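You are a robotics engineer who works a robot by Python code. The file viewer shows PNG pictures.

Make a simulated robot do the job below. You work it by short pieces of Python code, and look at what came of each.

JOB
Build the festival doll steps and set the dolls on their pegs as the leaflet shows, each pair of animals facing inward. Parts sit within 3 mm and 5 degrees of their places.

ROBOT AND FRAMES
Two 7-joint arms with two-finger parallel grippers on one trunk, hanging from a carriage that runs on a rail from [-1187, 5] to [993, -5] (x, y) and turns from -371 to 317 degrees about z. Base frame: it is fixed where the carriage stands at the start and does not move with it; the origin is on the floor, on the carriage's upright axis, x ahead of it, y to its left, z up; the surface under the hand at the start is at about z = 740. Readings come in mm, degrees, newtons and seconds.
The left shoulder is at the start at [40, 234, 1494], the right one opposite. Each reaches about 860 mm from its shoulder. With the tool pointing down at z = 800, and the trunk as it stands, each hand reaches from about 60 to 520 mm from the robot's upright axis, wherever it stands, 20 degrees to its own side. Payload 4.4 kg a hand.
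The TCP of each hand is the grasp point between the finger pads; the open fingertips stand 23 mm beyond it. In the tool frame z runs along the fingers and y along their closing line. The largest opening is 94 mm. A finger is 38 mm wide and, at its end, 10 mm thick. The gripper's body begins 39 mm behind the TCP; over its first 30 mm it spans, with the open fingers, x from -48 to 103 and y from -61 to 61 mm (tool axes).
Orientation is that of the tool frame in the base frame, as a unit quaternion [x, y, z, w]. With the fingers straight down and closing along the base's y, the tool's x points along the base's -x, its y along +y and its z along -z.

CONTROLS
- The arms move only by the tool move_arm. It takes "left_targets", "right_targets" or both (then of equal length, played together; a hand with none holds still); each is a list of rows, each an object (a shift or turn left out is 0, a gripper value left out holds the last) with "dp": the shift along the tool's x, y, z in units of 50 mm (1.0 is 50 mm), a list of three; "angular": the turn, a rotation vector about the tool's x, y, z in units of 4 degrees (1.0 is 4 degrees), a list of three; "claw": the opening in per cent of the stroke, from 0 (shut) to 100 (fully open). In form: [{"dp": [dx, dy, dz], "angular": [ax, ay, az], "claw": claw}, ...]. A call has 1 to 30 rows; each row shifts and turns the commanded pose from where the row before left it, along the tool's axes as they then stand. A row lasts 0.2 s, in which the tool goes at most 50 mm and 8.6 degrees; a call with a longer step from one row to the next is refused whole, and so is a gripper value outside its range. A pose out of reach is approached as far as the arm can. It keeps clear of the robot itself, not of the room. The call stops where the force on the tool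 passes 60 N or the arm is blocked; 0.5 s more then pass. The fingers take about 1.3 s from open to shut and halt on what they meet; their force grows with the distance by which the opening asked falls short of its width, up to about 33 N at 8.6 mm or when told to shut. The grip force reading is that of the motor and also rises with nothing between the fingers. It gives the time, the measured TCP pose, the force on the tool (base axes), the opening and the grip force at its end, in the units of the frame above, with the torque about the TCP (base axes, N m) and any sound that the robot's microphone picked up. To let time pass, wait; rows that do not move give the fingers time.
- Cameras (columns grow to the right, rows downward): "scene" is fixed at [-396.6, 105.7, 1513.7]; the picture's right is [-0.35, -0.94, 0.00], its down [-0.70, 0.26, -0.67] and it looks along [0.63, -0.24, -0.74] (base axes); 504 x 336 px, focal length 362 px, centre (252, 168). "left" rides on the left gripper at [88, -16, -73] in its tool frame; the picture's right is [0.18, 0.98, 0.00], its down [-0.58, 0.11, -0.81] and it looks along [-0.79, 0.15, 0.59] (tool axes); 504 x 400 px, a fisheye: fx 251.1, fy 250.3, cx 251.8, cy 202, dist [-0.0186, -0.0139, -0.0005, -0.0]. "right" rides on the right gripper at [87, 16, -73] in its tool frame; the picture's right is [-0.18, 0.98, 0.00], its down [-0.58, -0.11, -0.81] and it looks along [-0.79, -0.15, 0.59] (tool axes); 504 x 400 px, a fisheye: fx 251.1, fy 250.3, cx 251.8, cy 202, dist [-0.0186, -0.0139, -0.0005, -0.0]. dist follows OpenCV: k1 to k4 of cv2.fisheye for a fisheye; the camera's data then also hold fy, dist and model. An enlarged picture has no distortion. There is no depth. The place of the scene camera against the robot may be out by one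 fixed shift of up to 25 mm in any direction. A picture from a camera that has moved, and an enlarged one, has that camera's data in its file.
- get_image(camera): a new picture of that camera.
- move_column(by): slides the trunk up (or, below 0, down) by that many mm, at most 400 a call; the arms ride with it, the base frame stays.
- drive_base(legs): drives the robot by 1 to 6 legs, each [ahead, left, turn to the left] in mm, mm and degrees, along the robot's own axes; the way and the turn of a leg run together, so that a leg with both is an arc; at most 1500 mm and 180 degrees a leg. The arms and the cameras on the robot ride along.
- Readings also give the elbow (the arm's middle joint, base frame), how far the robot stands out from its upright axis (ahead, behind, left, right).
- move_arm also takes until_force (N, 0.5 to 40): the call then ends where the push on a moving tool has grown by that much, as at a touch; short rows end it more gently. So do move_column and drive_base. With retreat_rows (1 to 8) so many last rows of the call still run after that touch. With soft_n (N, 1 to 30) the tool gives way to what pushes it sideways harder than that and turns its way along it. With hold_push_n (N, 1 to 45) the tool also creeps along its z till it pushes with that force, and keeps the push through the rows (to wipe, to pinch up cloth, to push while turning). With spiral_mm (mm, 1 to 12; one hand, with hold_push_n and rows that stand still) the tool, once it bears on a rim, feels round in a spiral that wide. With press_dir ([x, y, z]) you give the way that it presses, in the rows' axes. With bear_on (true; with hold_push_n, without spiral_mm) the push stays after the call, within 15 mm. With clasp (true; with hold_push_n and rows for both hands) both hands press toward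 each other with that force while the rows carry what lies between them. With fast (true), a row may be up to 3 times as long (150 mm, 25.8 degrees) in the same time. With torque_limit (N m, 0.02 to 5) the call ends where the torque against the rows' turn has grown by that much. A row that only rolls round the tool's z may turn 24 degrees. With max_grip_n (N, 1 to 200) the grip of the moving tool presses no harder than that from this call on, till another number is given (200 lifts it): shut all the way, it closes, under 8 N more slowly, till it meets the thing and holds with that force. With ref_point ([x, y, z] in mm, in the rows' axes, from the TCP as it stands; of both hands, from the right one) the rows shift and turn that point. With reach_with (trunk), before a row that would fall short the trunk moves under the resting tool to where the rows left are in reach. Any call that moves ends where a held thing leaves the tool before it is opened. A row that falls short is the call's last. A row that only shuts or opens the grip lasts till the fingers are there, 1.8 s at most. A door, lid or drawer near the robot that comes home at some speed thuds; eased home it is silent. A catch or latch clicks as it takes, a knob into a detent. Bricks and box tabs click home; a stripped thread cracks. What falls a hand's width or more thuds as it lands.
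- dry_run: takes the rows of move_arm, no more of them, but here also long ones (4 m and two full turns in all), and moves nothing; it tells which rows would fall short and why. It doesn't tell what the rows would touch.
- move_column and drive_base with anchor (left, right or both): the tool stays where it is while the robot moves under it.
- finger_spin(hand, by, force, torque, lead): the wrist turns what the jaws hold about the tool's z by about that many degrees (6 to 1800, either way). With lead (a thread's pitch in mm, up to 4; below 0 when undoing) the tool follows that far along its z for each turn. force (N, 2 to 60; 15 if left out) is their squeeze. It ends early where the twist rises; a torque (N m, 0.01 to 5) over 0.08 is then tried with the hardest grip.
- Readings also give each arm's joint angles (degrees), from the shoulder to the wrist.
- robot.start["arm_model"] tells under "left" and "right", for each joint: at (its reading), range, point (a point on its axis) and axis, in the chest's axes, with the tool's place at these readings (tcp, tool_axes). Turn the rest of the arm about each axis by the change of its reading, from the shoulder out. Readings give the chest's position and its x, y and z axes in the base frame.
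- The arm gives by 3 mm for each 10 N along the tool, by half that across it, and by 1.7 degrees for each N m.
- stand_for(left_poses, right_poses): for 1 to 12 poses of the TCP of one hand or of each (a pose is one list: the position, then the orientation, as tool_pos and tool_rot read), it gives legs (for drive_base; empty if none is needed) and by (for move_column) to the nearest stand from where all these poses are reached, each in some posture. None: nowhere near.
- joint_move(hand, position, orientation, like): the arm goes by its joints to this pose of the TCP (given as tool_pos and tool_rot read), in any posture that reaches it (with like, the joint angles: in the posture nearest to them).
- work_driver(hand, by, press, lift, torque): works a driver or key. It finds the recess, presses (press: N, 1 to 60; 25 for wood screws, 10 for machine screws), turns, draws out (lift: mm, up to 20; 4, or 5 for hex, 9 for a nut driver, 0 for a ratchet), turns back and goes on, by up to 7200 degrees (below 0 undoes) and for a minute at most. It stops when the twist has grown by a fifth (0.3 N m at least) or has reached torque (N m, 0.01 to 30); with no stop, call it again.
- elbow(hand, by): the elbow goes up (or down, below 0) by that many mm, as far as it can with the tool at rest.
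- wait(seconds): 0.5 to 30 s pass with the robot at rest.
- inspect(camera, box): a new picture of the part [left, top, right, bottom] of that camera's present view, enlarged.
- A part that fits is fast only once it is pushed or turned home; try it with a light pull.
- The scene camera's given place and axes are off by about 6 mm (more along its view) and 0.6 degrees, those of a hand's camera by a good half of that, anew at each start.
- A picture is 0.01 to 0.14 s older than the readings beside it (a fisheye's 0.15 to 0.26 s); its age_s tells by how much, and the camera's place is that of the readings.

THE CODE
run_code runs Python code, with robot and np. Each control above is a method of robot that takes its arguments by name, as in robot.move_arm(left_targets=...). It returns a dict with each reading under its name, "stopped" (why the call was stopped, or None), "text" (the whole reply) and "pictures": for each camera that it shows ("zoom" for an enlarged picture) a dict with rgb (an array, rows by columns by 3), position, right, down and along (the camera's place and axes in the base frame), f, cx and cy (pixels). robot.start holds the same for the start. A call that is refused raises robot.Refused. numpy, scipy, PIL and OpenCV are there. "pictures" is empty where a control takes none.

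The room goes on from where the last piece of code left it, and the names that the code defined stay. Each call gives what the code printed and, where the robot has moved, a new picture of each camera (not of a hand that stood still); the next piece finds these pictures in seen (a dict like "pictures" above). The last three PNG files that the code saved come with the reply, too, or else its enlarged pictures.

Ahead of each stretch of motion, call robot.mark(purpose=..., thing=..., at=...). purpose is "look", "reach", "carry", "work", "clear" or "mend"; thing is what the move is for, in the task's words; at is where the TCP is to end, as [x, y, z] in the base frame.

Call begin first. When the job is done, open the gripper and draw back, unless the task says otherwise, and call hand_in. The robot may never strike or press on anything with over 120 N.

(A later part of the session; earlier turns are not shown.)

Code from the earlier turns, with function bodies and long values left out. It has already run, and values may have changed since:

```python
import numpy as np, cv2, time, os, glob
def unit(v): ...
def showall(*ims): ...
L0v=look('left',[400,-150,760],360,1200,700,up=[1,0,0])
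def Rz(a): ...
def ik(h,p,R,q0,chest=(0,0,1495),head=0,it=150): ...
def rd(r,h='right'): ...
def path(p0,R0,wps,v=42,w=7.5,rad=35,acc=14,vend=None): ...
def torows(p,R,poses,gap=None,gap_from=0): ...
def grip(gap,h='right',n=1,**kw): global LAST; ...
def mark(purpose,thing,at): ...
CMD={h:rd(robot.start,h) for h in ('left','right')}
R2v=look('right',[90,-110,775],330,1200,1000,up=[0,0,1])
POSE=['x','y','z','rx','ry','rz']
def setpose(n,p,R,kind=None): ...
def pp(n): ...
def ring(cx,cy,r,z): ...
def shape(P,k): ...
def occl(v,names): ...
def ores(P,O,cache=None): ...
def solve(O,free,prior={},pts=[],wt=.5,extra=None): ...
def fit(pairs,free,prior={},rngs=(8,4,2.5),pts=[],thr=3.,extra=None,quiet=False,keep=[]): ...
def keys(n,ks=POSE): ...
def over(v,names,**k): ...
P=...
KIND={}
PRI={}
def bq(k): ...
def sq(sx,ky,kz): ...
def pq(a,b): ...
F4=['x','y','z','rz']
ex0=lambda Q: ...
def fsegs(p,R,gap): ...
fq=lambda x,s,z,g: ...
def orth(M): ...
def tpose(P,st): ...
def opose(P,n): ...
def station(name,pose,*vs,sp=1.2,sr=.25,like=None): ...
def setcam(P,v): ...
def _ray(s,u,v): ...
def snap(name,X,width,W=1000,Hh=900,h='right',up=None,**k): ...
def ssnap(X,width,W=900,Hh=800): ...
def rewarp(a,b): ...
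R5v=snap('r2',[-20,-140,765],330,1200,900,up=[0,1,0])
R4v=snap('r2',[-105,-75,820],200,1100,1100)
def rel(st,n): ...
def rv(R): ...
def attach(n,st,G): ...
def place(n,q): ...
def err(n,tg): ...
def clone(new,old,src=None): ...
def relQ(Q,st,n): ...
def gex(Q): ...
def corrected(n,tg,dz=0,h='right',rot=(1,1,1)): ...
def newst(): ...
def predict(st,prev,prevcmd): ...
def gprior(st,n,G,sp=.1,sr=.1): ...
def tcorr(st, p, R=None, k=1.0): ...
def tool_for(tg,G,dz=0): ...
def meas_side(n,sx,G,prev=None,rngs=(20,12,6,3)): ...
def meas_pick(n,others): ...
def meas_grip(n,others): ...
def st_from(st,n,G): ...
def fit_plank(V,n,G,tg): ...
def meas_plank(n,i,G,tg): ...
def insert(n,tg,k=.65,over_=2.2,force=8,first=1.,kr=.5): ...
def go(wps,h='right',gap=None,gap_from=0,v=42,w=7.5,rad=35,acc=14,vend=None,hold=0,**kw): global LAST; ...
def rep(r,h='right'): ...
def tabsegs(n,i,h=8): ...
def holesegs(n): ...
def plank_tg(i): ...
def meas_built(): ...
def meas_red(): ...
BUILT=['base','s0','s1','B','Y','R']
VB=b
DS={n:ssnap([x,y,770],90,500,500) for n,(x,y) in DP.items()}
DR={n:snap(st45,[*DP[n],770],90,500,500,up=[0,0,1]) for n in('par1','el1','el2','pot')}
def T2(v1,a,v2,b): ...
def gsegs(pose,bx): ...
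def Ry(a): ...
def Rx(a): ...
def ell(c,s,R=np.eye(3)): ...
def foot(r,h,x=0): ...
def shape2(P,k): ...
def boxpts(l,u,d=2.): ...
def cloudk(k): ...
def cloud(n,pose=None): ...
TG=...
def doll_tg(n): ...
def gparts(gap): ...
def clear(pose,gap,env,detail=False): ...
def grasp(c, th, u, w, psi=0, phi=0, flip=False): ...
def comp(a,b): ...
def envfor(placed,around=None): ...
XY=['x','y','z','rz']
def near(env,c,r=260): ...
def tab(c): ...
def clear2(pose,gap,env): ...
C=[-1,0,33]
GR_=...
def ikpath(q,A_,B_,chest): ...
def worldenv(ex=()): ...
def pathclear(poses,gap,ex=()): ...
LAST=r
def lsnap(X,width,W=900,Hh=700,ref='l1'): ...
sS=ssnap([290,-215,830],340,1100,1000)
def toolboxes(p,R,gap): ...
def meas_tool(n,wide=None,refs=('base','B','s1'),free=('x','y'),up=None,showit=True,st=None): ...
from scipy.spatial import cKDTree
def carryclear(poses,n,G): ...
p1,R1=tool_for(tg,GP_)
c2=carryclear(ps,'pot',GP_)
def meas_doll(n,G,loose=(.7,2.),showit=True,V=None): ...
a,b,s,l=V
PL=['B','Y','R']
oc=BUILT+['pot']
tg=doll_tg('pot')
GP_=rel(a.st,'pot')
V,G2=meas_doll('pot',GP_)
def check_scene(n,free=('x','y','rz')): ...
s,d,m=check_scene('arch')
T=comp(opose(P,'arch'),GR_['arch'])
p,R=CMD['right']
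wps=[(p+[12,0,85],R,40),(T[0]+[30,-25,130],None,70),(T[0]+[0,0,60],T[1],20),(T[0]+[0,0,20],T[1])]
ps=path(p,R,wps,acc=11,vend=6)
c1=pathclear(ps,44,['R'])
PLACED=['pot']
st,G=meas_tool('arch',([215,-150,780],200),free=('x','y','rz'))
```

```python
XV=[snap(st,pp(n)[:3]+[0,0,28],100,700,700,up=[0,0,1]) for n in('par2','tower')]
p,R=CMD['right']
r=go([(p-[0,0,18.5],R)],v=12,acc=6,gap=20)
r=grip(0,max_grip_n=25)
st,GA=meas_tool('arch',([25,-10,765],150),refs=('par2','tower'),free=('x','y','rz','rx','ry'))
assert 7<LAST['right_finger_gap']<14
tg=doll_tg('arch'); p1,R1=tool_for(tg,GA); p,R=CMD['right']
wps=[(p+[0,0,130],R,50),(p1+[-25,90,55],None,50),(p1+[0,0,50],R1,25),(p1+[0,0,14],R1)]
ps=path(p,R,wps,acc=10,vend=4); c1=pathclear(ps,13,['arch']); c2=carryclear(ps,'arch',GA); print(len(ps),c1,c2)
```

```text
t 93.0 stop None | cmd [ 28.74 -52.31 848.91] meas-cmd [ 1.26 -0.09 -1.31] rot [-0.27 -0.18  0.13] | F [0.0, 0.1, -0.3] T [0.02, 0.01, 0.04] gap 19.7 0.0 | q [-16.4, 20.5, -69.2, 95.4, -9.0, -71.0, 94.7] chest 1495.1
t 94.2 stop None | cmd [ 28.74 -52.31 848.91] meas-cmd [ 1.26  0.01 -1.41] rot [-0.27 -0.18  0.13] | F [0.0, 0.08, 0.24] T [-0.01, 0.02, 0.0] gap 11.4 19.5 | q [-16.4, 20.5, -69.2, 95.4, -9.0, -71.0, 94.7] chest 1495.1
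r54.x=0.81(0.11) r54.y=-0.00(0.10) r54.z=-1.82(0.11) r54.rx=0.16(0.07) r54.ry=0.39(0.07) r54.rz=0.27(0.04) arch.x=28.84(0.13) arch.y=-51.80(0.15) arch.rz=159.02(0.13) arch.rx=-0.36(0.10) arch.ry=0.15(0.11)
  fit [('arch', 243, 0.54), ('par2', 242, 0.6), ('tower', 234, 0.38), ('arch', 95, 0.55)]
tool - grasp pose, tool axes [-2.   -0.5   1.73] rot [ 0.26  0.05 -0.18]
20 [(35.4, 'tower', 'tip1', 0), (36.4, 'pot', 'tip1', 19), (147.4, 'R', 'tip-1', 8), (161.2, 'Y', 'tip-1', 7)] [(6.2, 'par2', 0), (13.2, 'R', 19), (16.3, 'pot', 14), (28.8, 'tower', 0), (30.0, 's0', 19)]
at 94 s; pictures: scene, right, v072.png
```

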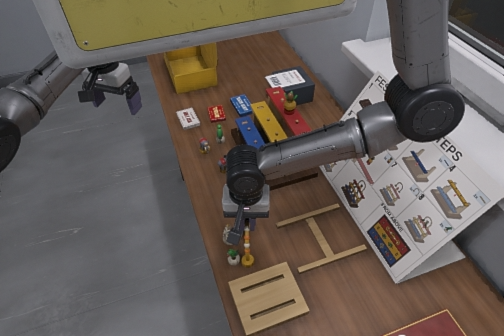

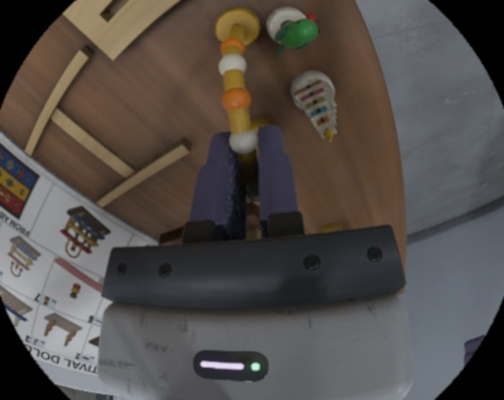

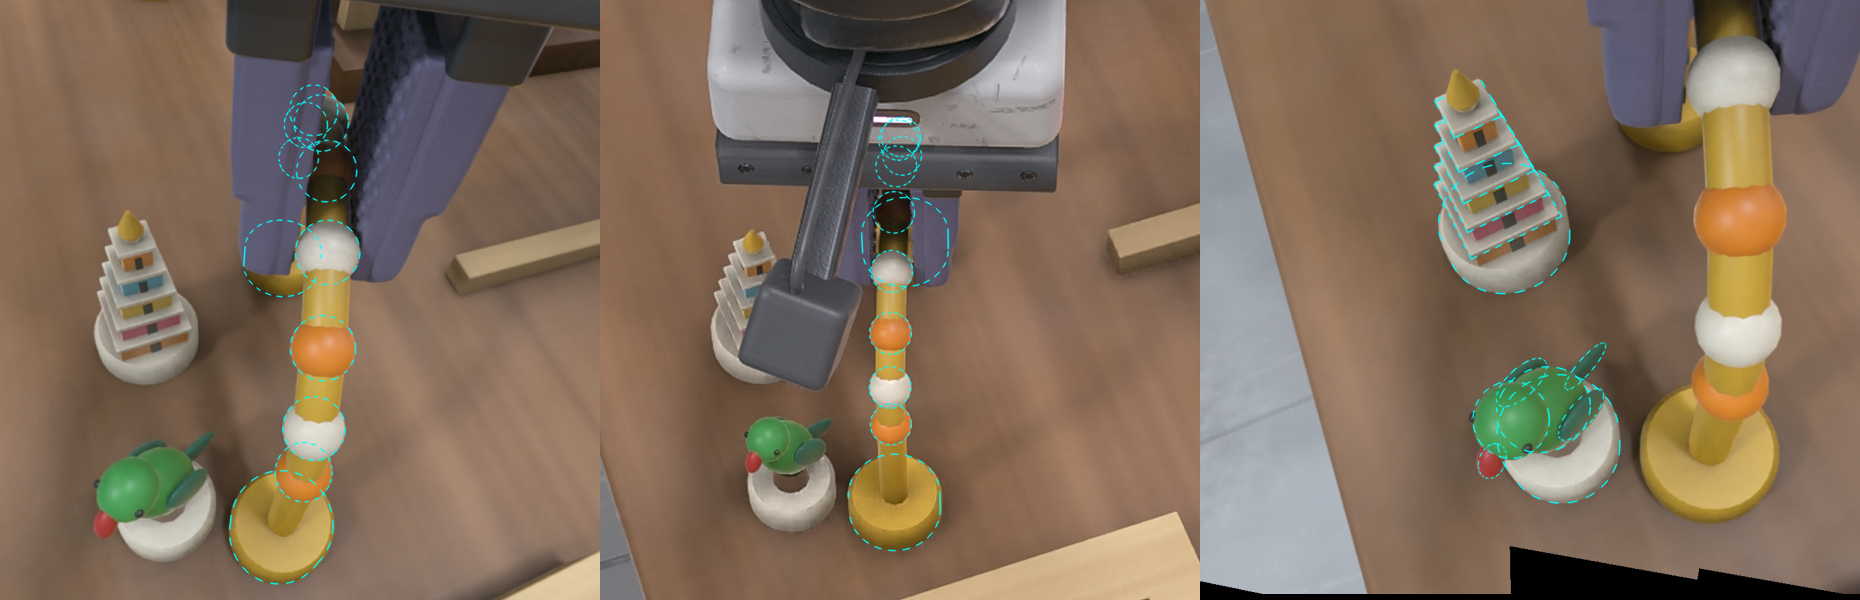

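```python
wps[0]=(p+[-3,-12,130],R,50)
mark('carry','arch',p1)
r=go(wps,acc=10,vend=4)
V,G2=meas_doll('arch',GA,showit=False)
def refit_all(V,n,G,loose=(.5,1.)):
    a,b,s,l=V; PL=['B','Y','R']; oc=BUILT+[n]+PLACED; pl=TG[n][0]; pr={k:v for k,v in PRI.items() if k!=n+'.z'}
    pr.update({k:(P[k],.5 if k[-2]=='.' else .2) for m in PL for k in keys(m,['x','y','rz'])})
    fit([(a,[n,pl],oc),(b,PL,oc),(s,[n]+PL,oc),(l,[n]+PL,oc)],keys(a.st)+keys(n)+keys(l.st)+sum([keys(m,['x','y','rz']) for m in PL],[]),pr,rngs=(6,4,2.5),thr=4,extra=gprior(a.st,n,G,*loose))
    print('ERR',err(n,doll_tg(n)))
    showall(over(a,[n,pl],scale=.66,ret=True),over(s,[n,pl],scale=.85,ret=True),over(l,[n]+PL,crop=(200,100,900,700),ret=True)); return rel(a.st,n)
GA=refit_all(V,'arch',G2)
```

```text
t 98.7 stop None | cmd [ 294.4  -270.91 1010.49] meas-cmd [ 0.5   0.11 -1.39] rot [ 0.23 -0.03 -0.19] | F [0.8, -0.5, -1.1] T [-0.04, 0.03, -0.02] gap 11.4 18.8 | q [3.8, 50.1, -45.4, 118.5, 36.5, -82.1, 51.4] chest 1495.3
r55.x=1.17(0.16) r55.y=0.16(0.13) r55.z=-0.11(0.16) r55.rx=-0.12(0.04) r55.ry=0.26(0.04) r55.rz=0.22(0.03) arch.x=293.55(0.12) arch.y=-270.18(0.11) arch.z=901.77(0.11) arch.rx=0.00(0.08) arch.ry=0.24(0.06) arch.rz=179.50(0.08) lr56.x=0.16(0.72) lr56.y=0.21(0.63) lr56.z=0.32(0.65) lr56.rx=-0.01(0.08) lr56.ry=-0.03(0.05) lr56.rz=-0.05(0.09)
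  fit [('arch', 241, 0.45), ('R', 26, 2.01), ('B', 201, 0.31), ('Y', 337, 0.38), ('R', 11, 1.23), ('arch', 192, 0.62), ('arch', 111, 0.93), ('R', 247, 0.32)]
ERR [ 1.14  0.22 12.54  0.    0.24 -0.18] slip [ 0.09 -0.26 -0.03] [0.11 0.01 0.21]
r55.x=1.38(0.17) r55.y=0.03(0.14) r55.z=-0.11(0.15) r55.rx=-0.10(0.06) r55.ry=0.29(0.05) r55.rz=0.22(0.05) arch.x=293.67(0.15) arch.y=-270.28(0.12) arch.z=901.58(0.12) arch.rx=0.04(0.09) arch.ry=0.35(0.07) arch.rz=179.49(0.08) lr56.x=0.05(0.72) lr56.y=0.46(0.56) lr56.z=-0.10(0.62) lr56.rx=-0.02(0.08) lr56.ry=0.01(0.05) lr56.rz=-0.01(0.09) B.x=291.99(0.20) B.y=-169.96(0.14) B.rz=-0.34(0.07) Y.x=292.64(0.15) Y.y=-220.42(0.07) Y.rz=-0.19(0.06) R.x=292.41(0.13) R.y=-269.44(0.05) R.rz=-0.18(0.05)
  fit [('arch', 237, 0.46), ('R', 122, 0.26), ('B', 202, 0.25), ('Y', 337, 0.43), ('R', 126, 0.35), ('arch', 189, 0.69), ('B', 5, 0.6), ('Y', 129, 0.26), ('R', 167, 0.37), ('arch', 105, 0.94), ('Y', 37, 0.07), ('R', 242, 0.29)]
ERR [ 1.26 -0.83 12.36  0.04  0.35 -0.33]
at 99 s; pictures: scene, right, v073.png
```

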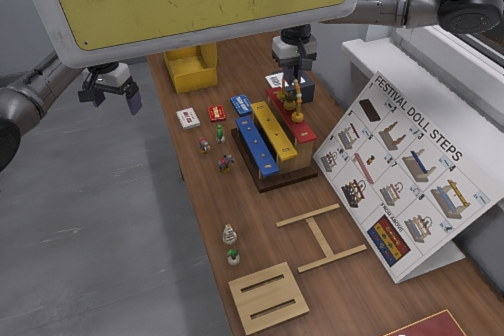

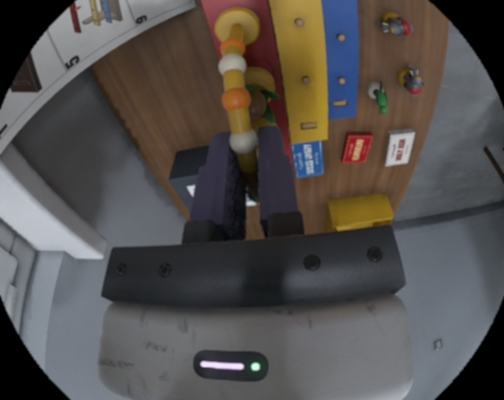

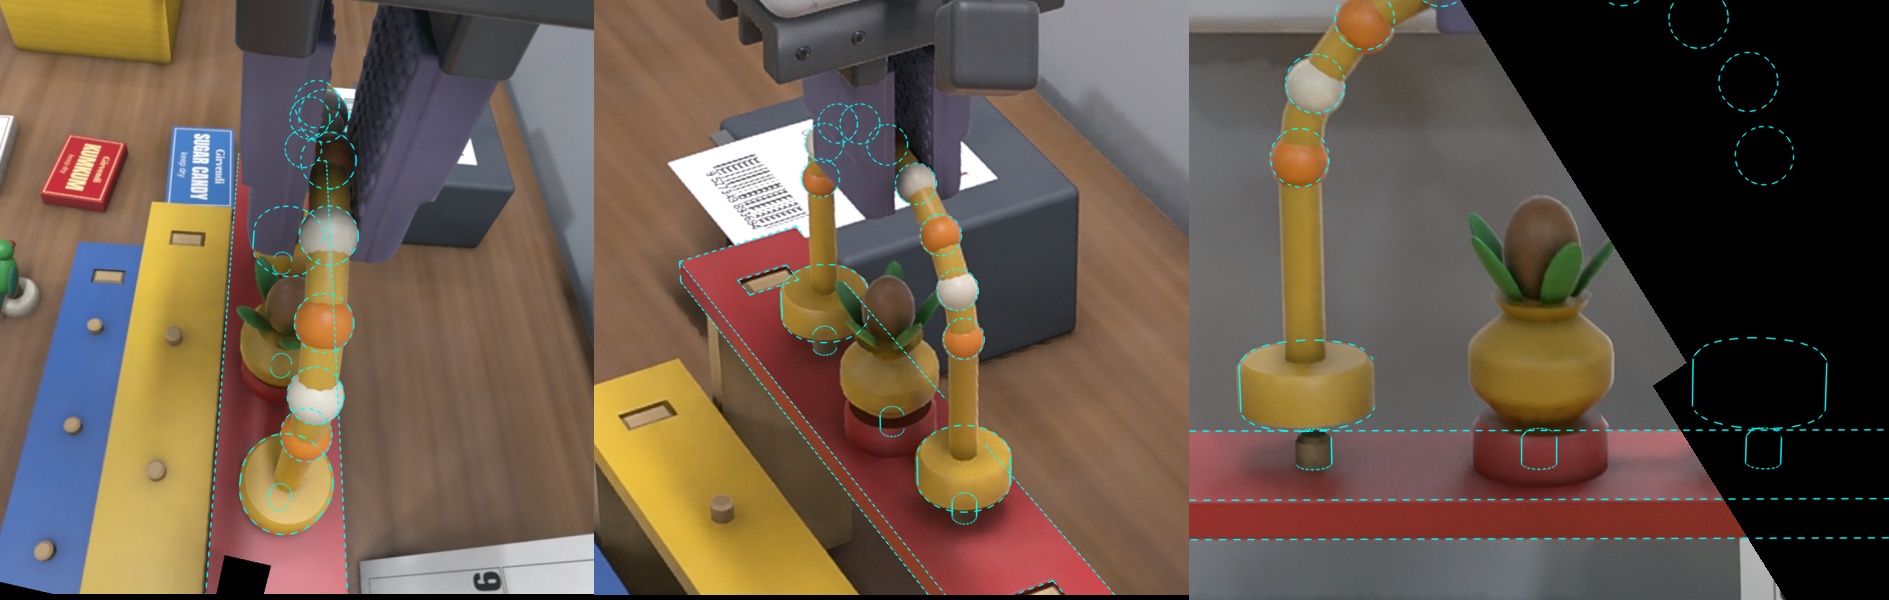

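```python
tg=doll_tg('arch')
r=insert('arch',tg,k=.7,over_=3,force=6,first=2)
V,G2=meas_doll('arch',GA,showit=False); GA=refit_all(V,'arch',G2)
```

```text
t 100.4 stop stopped in row 5 (right hand): the force on the tool changed by as much as was asked; the commanded pose now lies on the row's line, as far along as the tool got | cmd [ 293.52 -270.33  996.08] meas-cmd [ 0.38 -0.57  0.02] rot [ 0.23 -0.14 -0.35] | F [-0.5, 0.7, 0.5] T [0.0, -0.05, 0.03] gap 11.4 19.1 | q [4.0, 49.8, -47.0, 116.7, 35.7, -80.1, 51.5] chest 1495.1
r57.x=0.94(0.15) r57.y=0.66(0.09) r57.z=-0.40(0.14) r57.rx=-0.11(0.04) r57.ry=0.29(0.04) r57.rz=0.25(0.02) arch.x=292.73(0.14) arch.y=-269.63(0.17) arch.z=888.18(0.11) arch.rx=0.10(0.10) arch.ry=0.10(0.08) arch.rz=179.66(0.09) lr58.x=0.19(0.68) lr58.y=-0.11(0.42) lr58.z=-0.49(0.61) lr58.rx=-0.02(0.08) lr58.ry=0.04(0.05) lr58.rz=-0.02(0.09)
  fit [('arch', 206, 0.57), ('R', 110, 0.22), ('B', 202, 0.23), ('Y', 340, 0.45), ('R', 128, 0.32), ('arch', 139, 0.83), ('arch', 107, 0.84), ('Y', 147, 0.25), ('R', 235, 0.47)]
ERR [ 0.32 -0.18 -1.04  0.1   0.1  -0.16] slip [-0.27  0.15  0.1 ] [-0.07 -0.13 -0.14]
r57.x=1.08(0.16) r57.y=0.37(0.13) r57.z=-0.33(0.14) r57.rx=-0.03(0.06) r57.ry=0.34(0.05) r57.rz=0.26(0.05) arch.x=292.87(0.17) arch.y=-269.80(0.16) arch.z=888.20(0.12) arch.rx=0.16(0.10) arch.ry=0.11(0.08) arch.rz=179.65(0.09) lr58.x=0.21(0.70) lr58.y=0.26(0.45) lr58.z=-0.32(0.60) lr58.rx=-0.02(0.08) lr58.ry=0.03(0.05) lr58.rz=-0.02(0.09) B.x=291.99(0.19) B.y=-169.88(0.12) B.rz=-0.36(0.07) Y.x=292.74(0.13) Y.y=-220.42(0.06) Y.rz=-0.18(0.05) R.x=292.56(0.15) R.y=-269.66(0.05) R.rz=-0.26(0.04)
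  fit [('arch', 205, 0.58), ('R', 100, 0.19), ('B', 201, 0.2), ('Y', 340, 0.42), ('R', 117, 0.3), ('arch', 137, 0.57), ('B', 9, 0.32), ('Y', 150, 0.23), ('R', 201, 0.38), ('arch', 104, 0.87), ('Y', 146, 0.29), ('R', 232, 0.36)]
ERR [ 0.31 -0.13 -1.02  0.16  0.11 -0.09]
at 100 s; pictures: scene, right, v074.png
```

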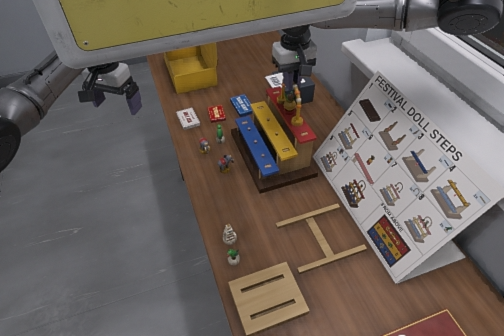

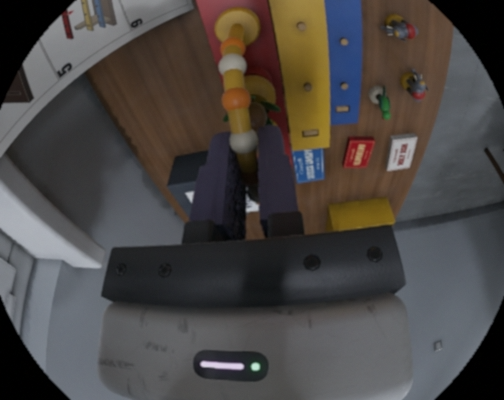

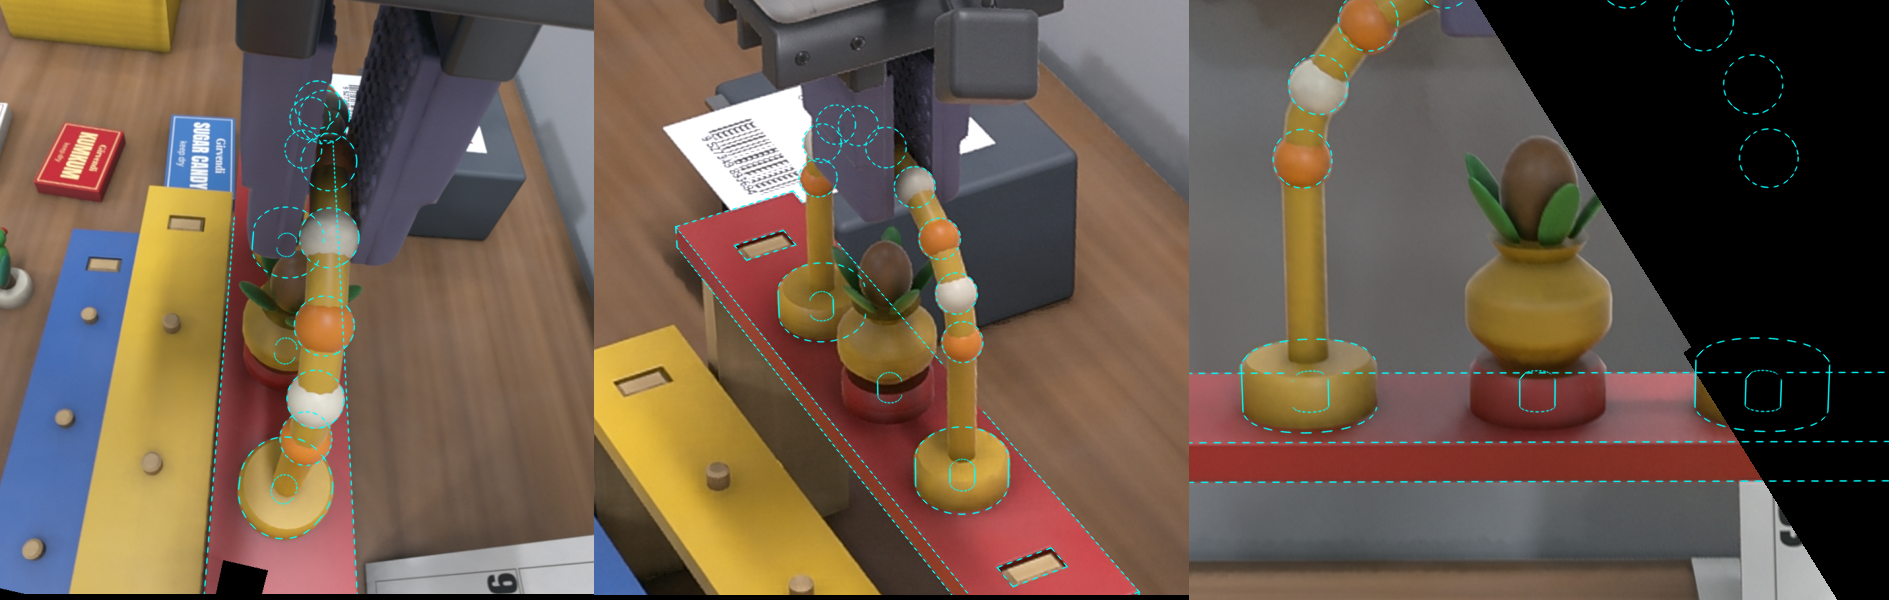

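```python
def foot(r,h,x=0): return np.vstack([ring(x,0,r-.2,1.1),ring(x,0,r,1.5),ring(x,0,r,h-1.2),ring(x,0,r-1,h)])
for v in XV: v.tool=None
O=fit([(DS['par1'],['par1']),(DR['par1'],['par1'],['B']),(L0v,['par1']),(DS['par2'],['par2']),(R4v,['par2']),(R5v,['par2']),(XV[0],['par2'])],keys('par1',XY)+keys('par2',XY)+[k for k in P if k.startswith('par_')]+['fh'],{**PRI,'par1.z':(738.4,.1),'par2.z':(738.4,.1)},rngs=(4,3,2.5),thr=5)
O=fit([(DS['tower'],['tower']),(VB,['tower']),(R2v,['tower']),(XV[1],['tower'])],keys('tower',XY)+[k for k in P if k.startswith('tw_')],{**PRI,'tower.z':(738.4,.1)},rngs=(4,3,2.5),thr=5)
_ck=cloudk
def cloudk(k):
    X=_ck(k)
    if k=='tower': X=np.vstack([X[X[:,2]<57],ring(0,0,3.6,60)[::10],ring(0,0,2,64)[::15],[[0,0,68.3]]])
    return X
def doll_tg(n):
    pl,x,a=TG[n]; p,R=place(pl,[x,0,-1.1]); return p,Rz(P[pl+'.rz']+a)
setpose('pot',*doll_tg('pot')); PLACED=['pot','arch']
s,d,m=check_scene('par2')
pick2={'tower':cloud('tower'),'table':tab(pp('par2'))}; envP=near(envfor(['pot','arch']),np.array([291,-230,900]),170)
for th in (40,45,50):
  for u in (-4,0,4,8):
   for w in (19.5,21):
    pk=[clear2(comp(opose(P,'par2'),grasp(C,th,u,w,0,ph)),25,pick2) for ph in(0,-3)]
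    pl=[clear2(comp(comp(doll_tg('par2'),(np.zeros(3),Rx(ph))),grasp(C,th,u,w)),22,envP) for ph in(0,3)]
    print(th,u,w,'pick',np.round(pk,1).T.tolist(),'place(0,3)',np.round(pl,1).T.tolist())
```

```text
par1.x=404.31(0.07) par1.y=-93.45(0.04) par1.z=738.32(0.08) par1.rz=-16.12(0.23) par2.x=-1.24(0.06) par2.y=-4.42(0.04) par2.z=738.47(0.09) par2.rz=127.35(0.21) par_r=14.06(0.04) par_hx=9.08(0.08) par_hz=50.63(0.13) par_hr=6.67(0.04) par_bx=0.74(0.09) par_bz=32.93(0.15) par_br=8.33(0.06) par_bl=15.77(0.17) par_ba=28.09(0.91) par_wx=-2.04(0.07) par_wy=6.94(0.05) par_wz=32.49(0.11) par_wa=34.15(0.64) par_ww=4.79(0.11) par_wt=1.92(0.12) par_wl=11.70(0.06) par_tx=-14.69(0.15) par_tz=20.35(0.20) par_tl=10.41(0.17) par_ta=51.74(1.21) par_kx=16.68(0.11) par_kz=47.52(0.23) fh=11.64(0.23)
  fit [('par1', 223, 0.57), ('par1', 218, 0.53), ('par1', 155, 0.82), ('par2', 176, 0.96), ('par2', 121, 1.31), ('par2', 87, 1.49), ('par2', 223, 0.41)]
tower.x=57.30(0.06) tower.y=-13.17(0.03) tower.z=738.41(0.09) tower.rz=182.99(0.28) tw_r=17.08(0.04) tw_w0=24.31(0.09) tw_dw=3.45(0.04) tw_z0=20.24(0.14) tw_dz=8.96(0.05)
  fit [('tower', 208, 1.08), ('tower', 100, 1.07), ('tower', 90, 1.66), ('tower', 244, 0.34)]
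par2.x=-1.52(0.07) par2.y=-4.45(0.05) par2.rz=127.44(0.35)
  fit [('par2', 186, 0.65)]
par2 moved [-0.28 -0.03  0.    0.    0.    0.1 ]
40 -4 19.5 pick [[4.7, 6.4], [8.2, 9.8]] place(0,3) [[-4.2, -1.7], [1.2, 3.0]]
40 -4 21 pick [[6.2, 7.9], [8.2, 9.8]] place(0,3) [[-4.2, -1.5], [1.2, 3.0]]
40 0 19.5 pick [[4.7, 6.4], [7.4, 8.7]] place(0,3) [[-2.1, -0.8], [1.2, 3.0]]
40 0 21 pick [[6.2, 7.9], [7.4, 8.7]] place(0,3) [[-2.1, -0.8], [1.2, 3.0]]
40 4 19.5 pick [[4.7, 6.4], [5.3, 6.3]] place(0,3) [[-0.1, 1.3], [1.2, 3.0]]
40 4 21 pick [[6.2, 7.9], [5.3, 6.3]] place(0,3) [[0.7, 1.3], [1.2, 3.0]]
40 8 19.5 pick [[4.7, 6.4], [4.4, 5.3]] place(0,3) [[2.5, 3.8], [1.2, 3.0]]
40 8 21 pick [[6.2, 7.9], [4.4, 5.3]] place(0,3) [[3.5, 4.5], [1.2, 3.0]]
45 -4 19.5 pick [[4.1, 5.7], [7.6, 8.8]] place(0,3) [[-1.0, 0.2], [1.2, 3.0]]
45 -4 21 pick [[5.6, 7.2], [7.6, 8.8]] place(0,3) [[-0.7, 0.8], [1.2, 3.0]]
45 0 19.5 pick [[4.1, 5.7], [5.5, 6.6]] place(0,3) [[1.7, 2.3], [1.2, 3.0]]
45 0 21 pick [[5.6, 7.2], [5.5, 6.6]] place(0,3) [[2.8, 2.7], [1.2, 3.0]]
45 4 19.5 pick [[4.1, 5.7], [5.2, 5.8]] place(0,3) [[4.6, 5.3], [1.2, 3.0]]
45 4 21 pick [[5.6, 7.2], [5.2, 5.8]] place(0,3) [[5.5, 6.1], [1.2, 3.0]]
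45 8 19.5 pick [[4.1, 5.7], [2.8, 3.4]] place(0,3) [[6.9, 7.3], [1.2, 3.0]]
45 8 21 pick [[5.6, 7.2], [2.8, 3.4]] place(0,3) [[7.9, 8.5], [1.2, 3.0]]
50 -4 19.5 pick [[3.9, 5.3], [5.6, 6.8]] place(0,3) [[4.1, 4.1], [1.2, 3.0]]
50 -4 21 pick [[5.4, 6.8], [5.6, 6.8]] place(0,3) [[4.6, 4.9], [1.2, 3.0]]
50 0 19.5 pick [[3.9, 5.3], [5.2, 5.8]] place(0,3) [[6.8, 7.3], [1.2, 3.0]]
50 0 21 pick [[5.4, 6.8], [5.2, 5.8]] place(0,3) [[7.9, 7.8], [1.2, 3.0]]
50 4 19.5 pick [[3.9, 5.3], [3.1, 3.9]] place(0,3) [[4.2, 5.6], [1.2, 3.0]]
50 4 21 pick [[5.4, 6.8], [3.1, 3.9]] place(0,3) [[5.2, 6.6], [1.2, 3.0]]
50 8 19.5 pick [[3.9, 5.3], [2.8, 2.9]] place(0,3) [[1.1, 2.6], [1.2, 3.0]]
50 8 21 pick [[5.4, 6.8], [2.8, 2.9]] place(0,3) [[2.2, 3.6], [1.2, 3.0]]
at 100 s; pictures: 1196_zoom.png, 1197_zoom.png
```

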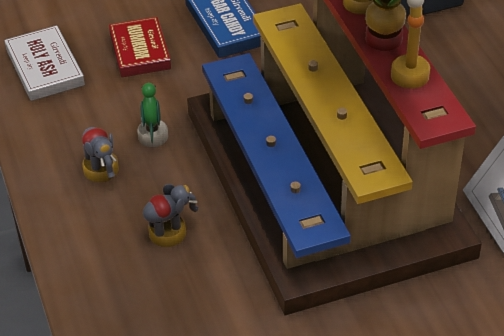

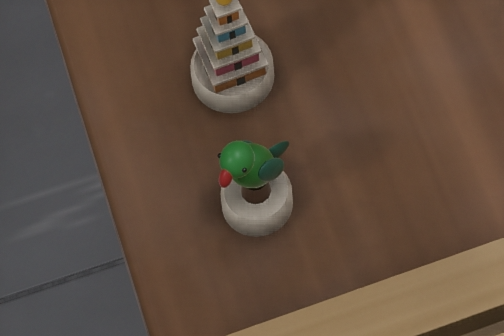

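```python
GR_['par2']=grasp(C,50,-1,20); T=comp(opose(P,'par2'),GR_['par2']); p,R=CMD['right']; ap=unit(np.array([0,0,1.])-.4*T[1][:,2])
wps=[(p+[0,0,50],R,22),(p+[-70,60,45],None,40),(T[0]+100*ap,T[1],50),(T[0]+14*ap,T[1])]
ps=path(p,R,wps,acc=11,vend=5); c1=pathclear(ps,26); print(len(ps),c1); assert c1[0][0]>2.5
t=robot.dry_run(right_targets=torows(p,R,ps+[T]))['text']; print(t); assert 'every row' in t
mark('clear','arch',wps[0][0]); r=grip(26)
mark('reach','first parrot',T[0]); r=go(wps,acc=11,vend=5)
st,G=meas_tool('par2',([45,-15,770],130),refs=('tower',),free=('x','y','rz'))
```

```text
19 [(6.2, 'par2', 'tip-1', 18), (6.7, 'arch', 'tip1', 0), (7.4, 'tower', 'fin1', 17), (111.3, 'R', 'wrist', 10)]
every row is in reach
t 101.2 stop None | cmd [ 293.52 -270.33  996.08] meas-cmd [ 0.08 -1.27  0.52] rot [ 0.23 -0.14 -0.35] | F [0.02, 0.34, 0.33] T [0.01, -0.03, -0.02] gap 26.5 0.0 | q [3.9, 50.0, -46.9, 116.7, 35.8, -80.0, 51.4] chest 1495.1
t 105.3 stop None | cmd [ 10.03 -19.53 798.7 ] meas-cmd [0.97 0.33 1.4 ] rot [ 0.23  0.21 -0.28] | F [0.5, 0.6, 0.2] T [0.0, 0.02, 0.0] gap 26.5 0.1 | q [-18.0, 13.5, -46.8, 72.0, 58.3, -56.1, 63.4] chest 1495.1
r59.x=-1.64(0.09) r59.y=0.10(0.08) r59.z=0.74(0.22) r59.rx=0.24(0.08) r59.ry=-0.01(0.12) r59.rz=-0.12(0.08) par2.x=-1.45(0.08) par2.y=-4.36(0.07) par2.rz=126.91(0.24)
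  fit [('par2', 262, 0.93), ('tower', 125, 0.18), ('par2', 139, 0.67)]
tool - grasp pose, tool axes [ 10.49  -0.18 -12.02] rot [0.47 0.2  0.14]
at 105 s; pictures: scene, right, v075.png
```

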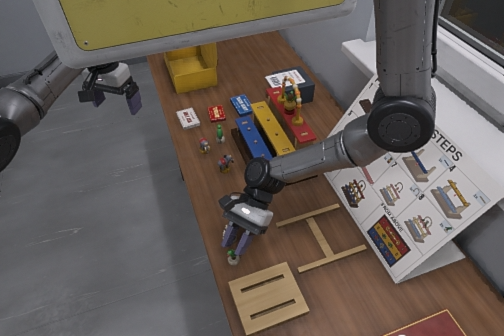

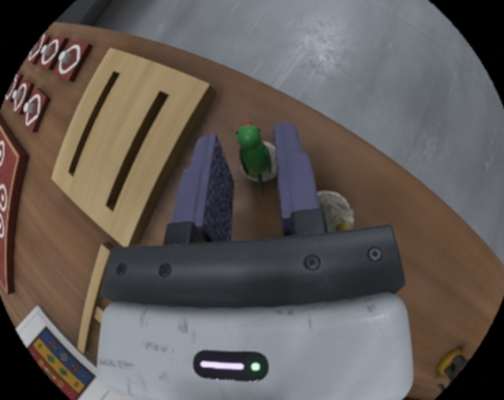

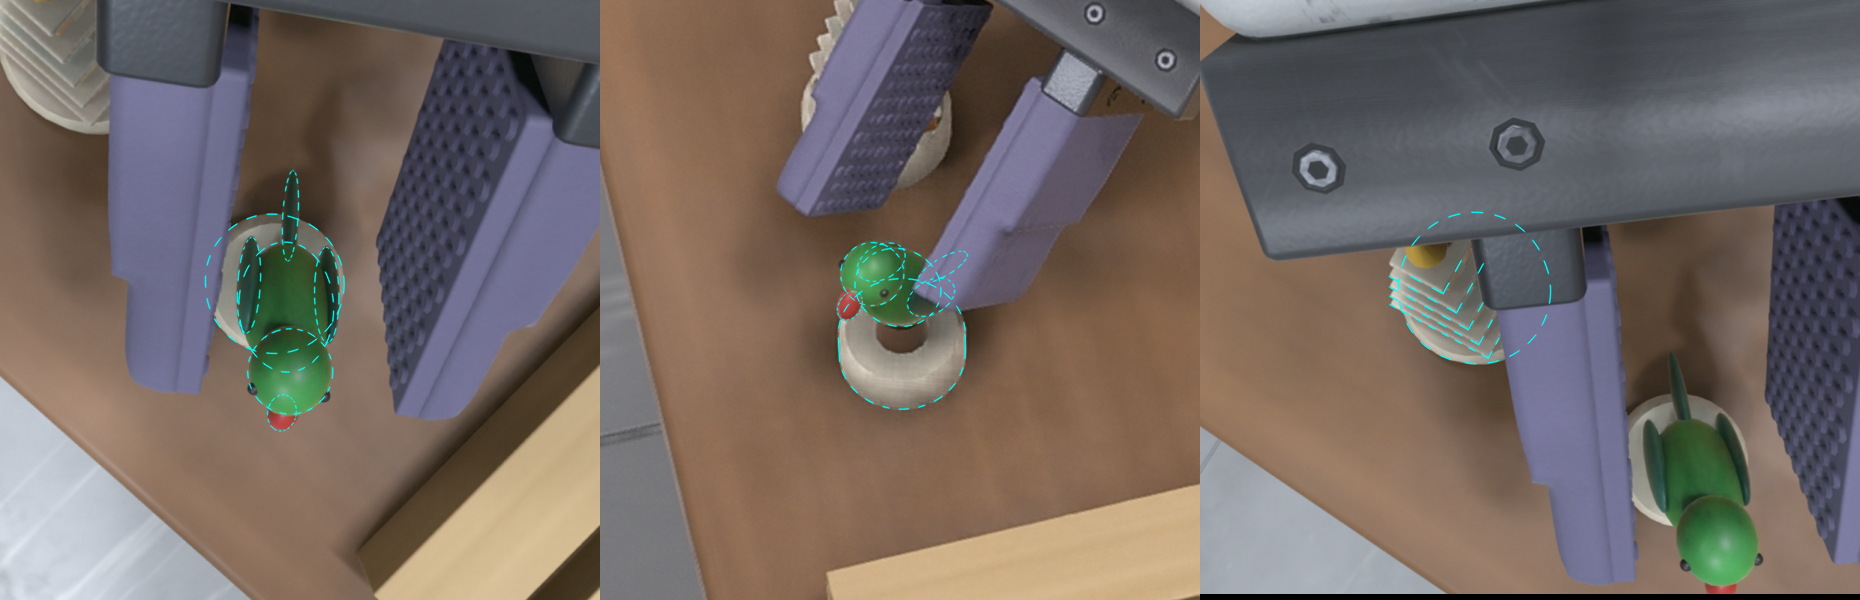

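```python
T=comp(opose(P,'par2'),GR_['par2'])
r=go([tcorr(st,T[0]+[0,0,.8])],v=8,acc=5,vend=3)
r=grip(0,max_grip_n=25)
st,GD=meas_tool('par2',([45,-15,770],130),refs=('tower',),free=('x','y','rz','rx','ry'))
```

```text
t 106.4 stop None | cmd [  8.63 -17.33 783.75] meas-cmd [0.57 0.23 0.75] rot [ 0.27  0.19 -0.18] | F [-0.8, 0.1, 0.4] T [0.03, 0.02, -0.03] gap 26.5 0.0 | q [-16.9, 11.7, -46.6, 66.7, 59.6, -54.7, 60.1] chest 1495.1
t 107.4 stop None | cmd [  8.63 -17.33 783.75] meas-cmd [0.67 0.13 0.85] rot [ 0.27  0.19 -0.18] | F [-0.08, -0.01, 0.13] T [0.02, 0.01, -0.01] gap 13.9 22.6 | q [-16.9, 11.7, -46.6, 66.7, 59.6, -54.7, 60.1] chest 1495.1
r60.x=-1.09(0.11) r60.y=1.03(0.08) r60.z=-1.32(0.35) r60.rx=-0.00(0.12) r60.ry=0.19(0.17) r60.rz=-0.11(0.10) par2.x=-1.28(0.14) par2.y=-4.07(0.11) par2.rz=127.22(0.40) par2.rx=-0.08(0.20) par2.ry=0.46(0.26)
  fit [('par2', 152, 1.03), ('tower', 122, 0.22), ('par2', 107, 0.53)]
tool - grasp pose, tool axes [-1.04 -0.1   1.48] rot [ 0.35 -0.08 -0.07]
at 107 s; pictures: scene, right, v076.png
```

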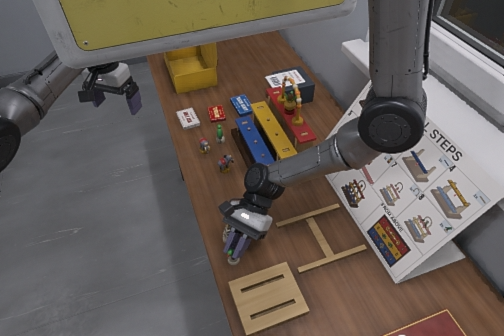

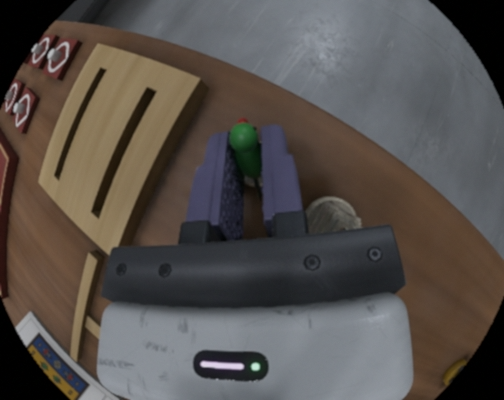

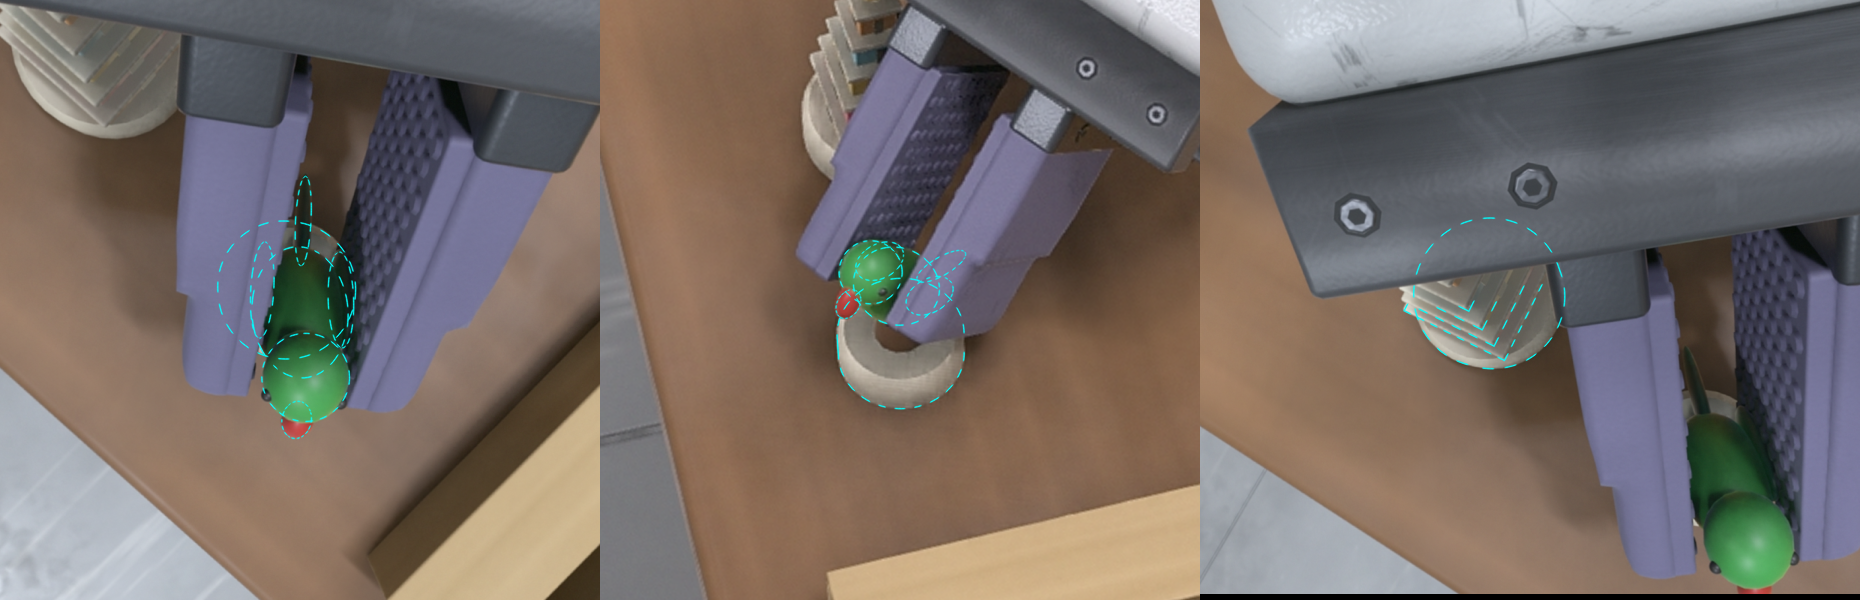

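```python
def armclear(poses,ex=()):
    X=np.vstack([cloud(m) for m in PLACED+['R','Y','B'] if m not in ex]); t=cKDTree(X); q=LAST['right_joint angles']; out=[]
    for i,(p,R) in enumerate(poses):
        q,e,el=ik('right',p,R,q,it=25); w=p-162*R[:,2]; out.append((round(float(t.query(el+np.linspace(0,1,20)[:,None]*(w-el))[0].min()-45)),i,el.round().tolist()))
    return min(out)
n='par2'; tg=doll_tg(n); p1,R1=tool_for(tg,GD); p,R=CMD['right']
wps=[(p+[0,0,125],R,45),(p1+[0,75,40],R1,50),(p1+[0,1,32],R1,12),(p1+[0,0,14],R1)]
ps=path(p,R,wps,acc=10,vend=3.5); c1=pathclear(ps,15,[n]); c2=carryclear(ps,n,GD); print(len(ps),c1,c2,armclear(ps),clear((p1,R1),21,worldenv([n]),True))
t=robot.dry_run(right_targets=torows(p,R,ps+[(p1,R1)]))['text']; print(t); assert 'every row' in t and c1[0][0]>4 and c2[0][0]>5 and armclear(ps)[0]>30
mark('carry','first parrot',p1); r=go(wps,acc=10,vend=3.5)
V,G2=meas_doll(n,GD,showit=False); GD=refit_all(V,n,G2); print(LAST['right_elbow'])
```

```text
21 [(4.7, 'R', 'fin-1', 20), (6.0, 'tower', 'body', 0), (7.8, 'arch', 'body', 18), (56.5, 'Y', 'tip-1', 14), (76.1, 'pot', 'body', 11)] [(12.7, 'Y', 20), (12.9, 'R', 18), (28.1, 'arch', 20), (28.5, 'tower', 0), (32.3, 'pot', 20)] (51, 9, [114.0, -353.0, 1146.0]) [(1.7, 'R', 'fin-1'), (5.7, 'R', 'tip-1'), (5.7, 'arch', 'body'), (6.3, 'R', 'body')]
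every row is in reach
t 111.9 stop None | cmd [ 339.95 -220.65  904.63] meas-cmd [-0.55 -2.45 -0.13] rot [ 0.2  -0.17 -0.1 ] | F [-0.3, -0.1, -0.2] T [-0.01, -0.02, -0.03] gap 13.8 23.5 | q [29.8, 23.2, -64.0, 57.2, 70.4, -102.7, 29.6] chest 1495.1
r61.x=0.08(0.10) r61.y=1.06(0.08) r61.z=0.42(0.11) r61.rx=-0.04(0.06) r61.ry=0.38(0.05) r61.rz=0.09(0.04) par2.x=324.50(0.09) par2.y=-221.56(0.11) par2.z=860.15(0.08) par2.rx=0.30(0.19) par2.ry=-0.08(0.12) par2.rz=179.88(0.29) lr62.x=0.05(0.59) lr62.y=0.15(0.26) lr62.z=-0.16(0.48) lr62.rx=0.03(0.07) lr62.ry=0.03(0.05) lr62.rz=0.01(0.08)
  fit [('par2', 168, 1.09), ('Y', 96, 0.54), ('B', 316, 0.58), ('Y', 112, 0.28), ('R', 136, 1.13), ('par2', 150, 0.73), ('par2', 92, 0.53), ('B', 228, 0.45), ('Y', 390, 0.57), ('R', 111, 0.92)]
ERR [-0.24 -1.05 14.4   0.3  -0.08  0.06] slip [-0.21  0.22 -0.33] [-0.04 -0.29 -0.16]
r61.x=-0.10(0.11) r61.y=1.17(0.09) r61.z=1.03(0.13) r61.rx=-0.14(0.06) r61.ry=0.25(0.06) r61.rz=0.09(0.05) par2.x=324.41(0.11) par2.y=-221.49(0.10) par2.z=860.25(0.09) par2.rx=0.35(0.18) par2.ry=-0.25(0.13) par2.rz=179.69(0.27) lr62.x=0.25(0.62) lr62.y=0.20(0.26) lr62.z=-0.13(0.46) lr62.rx=0.02(0.07) lr62.ry=0.05(0.05) lr62.rz=-0.03(0.08) B.x=291.94(0.10) B.y=-169.92(0.07) B.rz=-0.20(0.05) Y.x=292.41(0.10) Y.y=-220.43(0.04) Y.rz=-0.23(0.05) R.x=292.41(0.17) R.y=-270.04(0.04) R.rz=-0.40(0.05)
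  fit [('par2', 156, 0.87), ('Y', 100, 0.16), ('B', 315, 0.48), ('Y', 115, 0.26), ('R', 138, 0.39), ('par2', 148, 0.73), ('B', 74, 0.31), ('Y', 207, 0.53), ('R', 109, 0.33), ('par2', 93, 0.56), ('B', 228, 0.24), ('Y', 390, 0.52), ('R', 103, 0.39)]
ERR [-0.   -0.94 14.49  0.35 -0.25 -0.08]
[227.4, -357.3, 1194.0]
at 112 s; pictures: scene, right, v077.png
```

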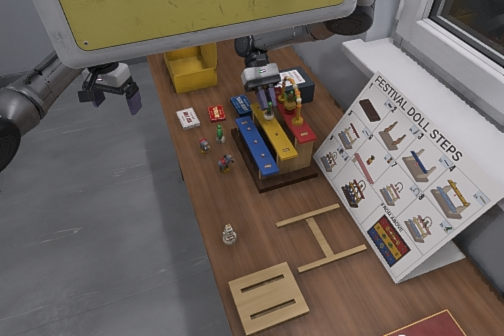

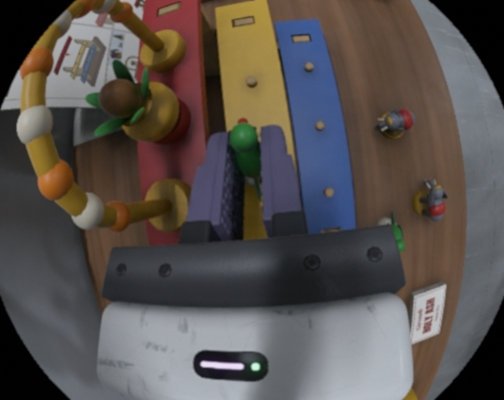

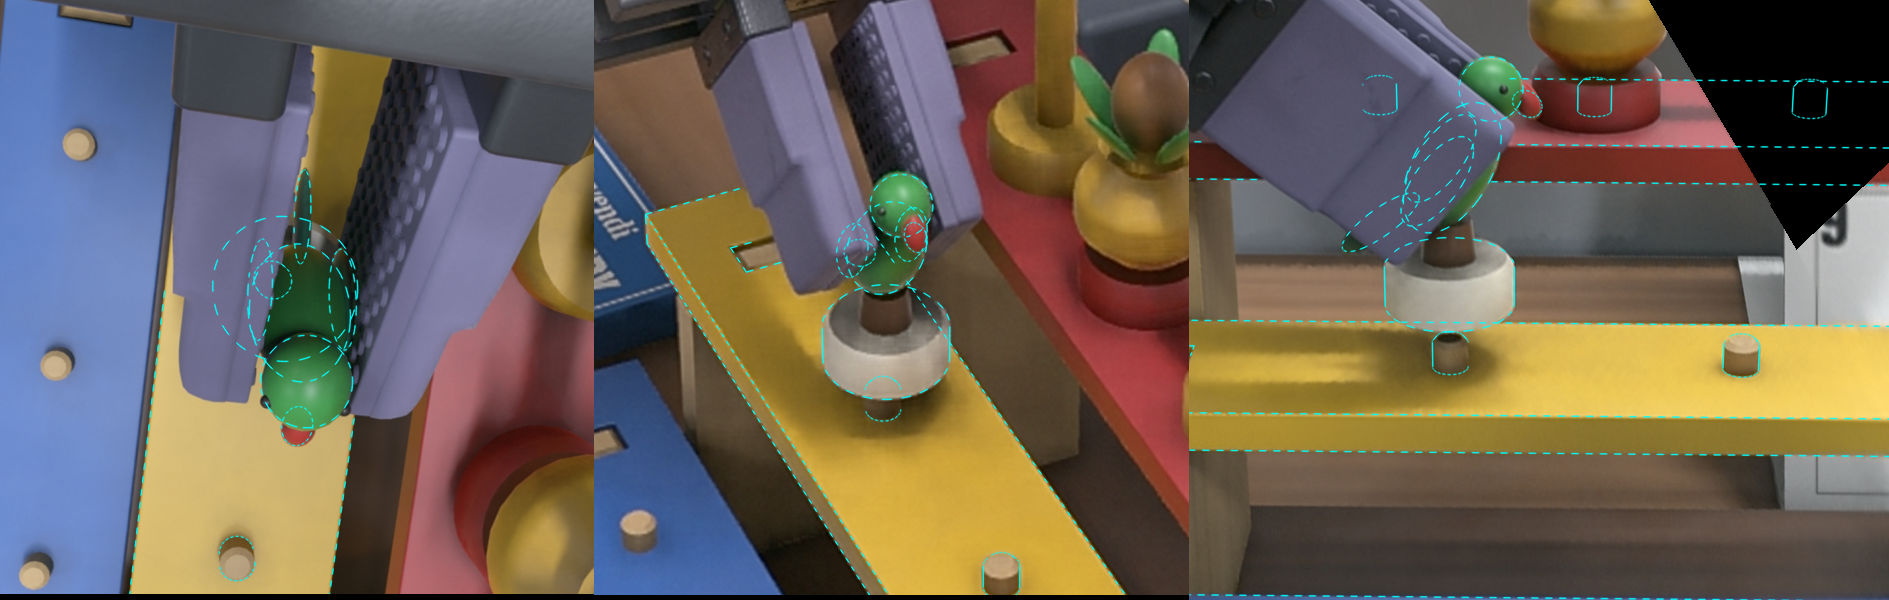

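```python
tg=doll_tg(n)
r=insert(n,tg,k=.65,over_=1.2,force=4.5,first=3,kr=0)
V,G2=meas_doll(n,GD,showit=False); GD=refit_all(V,n,G2)
```

```text
t 113.6 stop stopped in row 5 (right hand): the force on the tool changed by as much as was asked; the commanded pose now lies on the row's line, as far along as the tool got | cmd [ 339.95 -220.04  889.69] meas-cmd [-0.65  0.04  0.01] rot [ 0.2  -0.17 -0.1 ] | F [-0.1, 0.0, 1.0] T [0.0, 0.02, 0.03] gap 13.8 23.2 | q [30.0, 21.2, -64.3, 52.7, 69.5, -101.2, 27.3] chest 1495.1
r63.x=0.35(0.08) r63.y=-0.64(0.07) r63.z=0.39(0.10) r63.rx=-0.15(0.05) r63.ry=0.09(0.06) r63.rz=0.08(0.04) par2.x=324.96(0.08) par2.y=-219.99(0.10) par2.z=845.80(0.08) par2.rx=0.48(0.17) par2.ry=-0.22(0.12) par2.rz=179.26(0.26) lr64.x=0.29(0.61) lr64.y=-0.77(0.21) lr64.z=0.54(0.44) lr64.rx=0.14(0.06) lr64.ry=0.09(0.05) lr64.rz=-0.01(0.08)
  fit [('par2', 174, 0.99), ('Y', 68, 0.16), ('B', 312, 0.58), ('Y', 114, 0.22), ('R', 149, 0.3), ('par2', 140, 0.68), ('par2', 100, 0.35), ('B', 349, 0.46), ('Y', 373, 0.77), ('R', 76, 0.96)]
ERR [ 0.54  0.57  0.05  0.48 -0.22 -0.51] slip [ 0.75  0.22 -0.72] [-0.41  0.19  0.16]
r63.x=0.45(0.11) r63.y=-0.60(0.08) r63.z=0.42(0.12) r63.rx=-0.16(0.06) r63.ry=0.09(0.06) r63.rz=0.10(0.05) par2.x=325.06(0.11) par2.y=-219.98(0.10) par2.z=845.79(0.09) par2.rx=0.50(0.17) par2.ry=-0.29(0.12) par2.rz=179.37(0.25) lr64.x=0.23(0.63) lr64.y=-0.76(0.24) lr64.z=0.56(0.44) lr64.rx=0.15(0.06) lr64.ry=0.09(0.05) lr64.rz=0.02(0.08) B.x=291.99(0.11) B.y=-169.94(0.06) B.rz=-0.17(0.05) Y.x=292.56(0.11) Y.y=-220.38(0.03) Y.rz=-0.19(0.04) R.x=292.31(0.22) R.y=-270.04(0.04) R.rz=-0.42(0.07)
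  fit [('par2', 161, 0.84), ('Y', 68, 0.09), ('B', 312, 0.6), ('Y', 113, 0.24), ('R', 146, 0.31), ('par2', 136, 0.69), ('B', 89, 0.37), ('Y', 231, 0.55), ('R', 90, 0.29), ('par2', 100, 0.32), ('B', 348, 0.47), ('Y', 374, 0.79), ('R', 75, 0.99)]
ERR [ 0.5   0.51  0.04  0.5  -0.28 -0.44]
at 114 s; pictures: scene, right, v078.png
```

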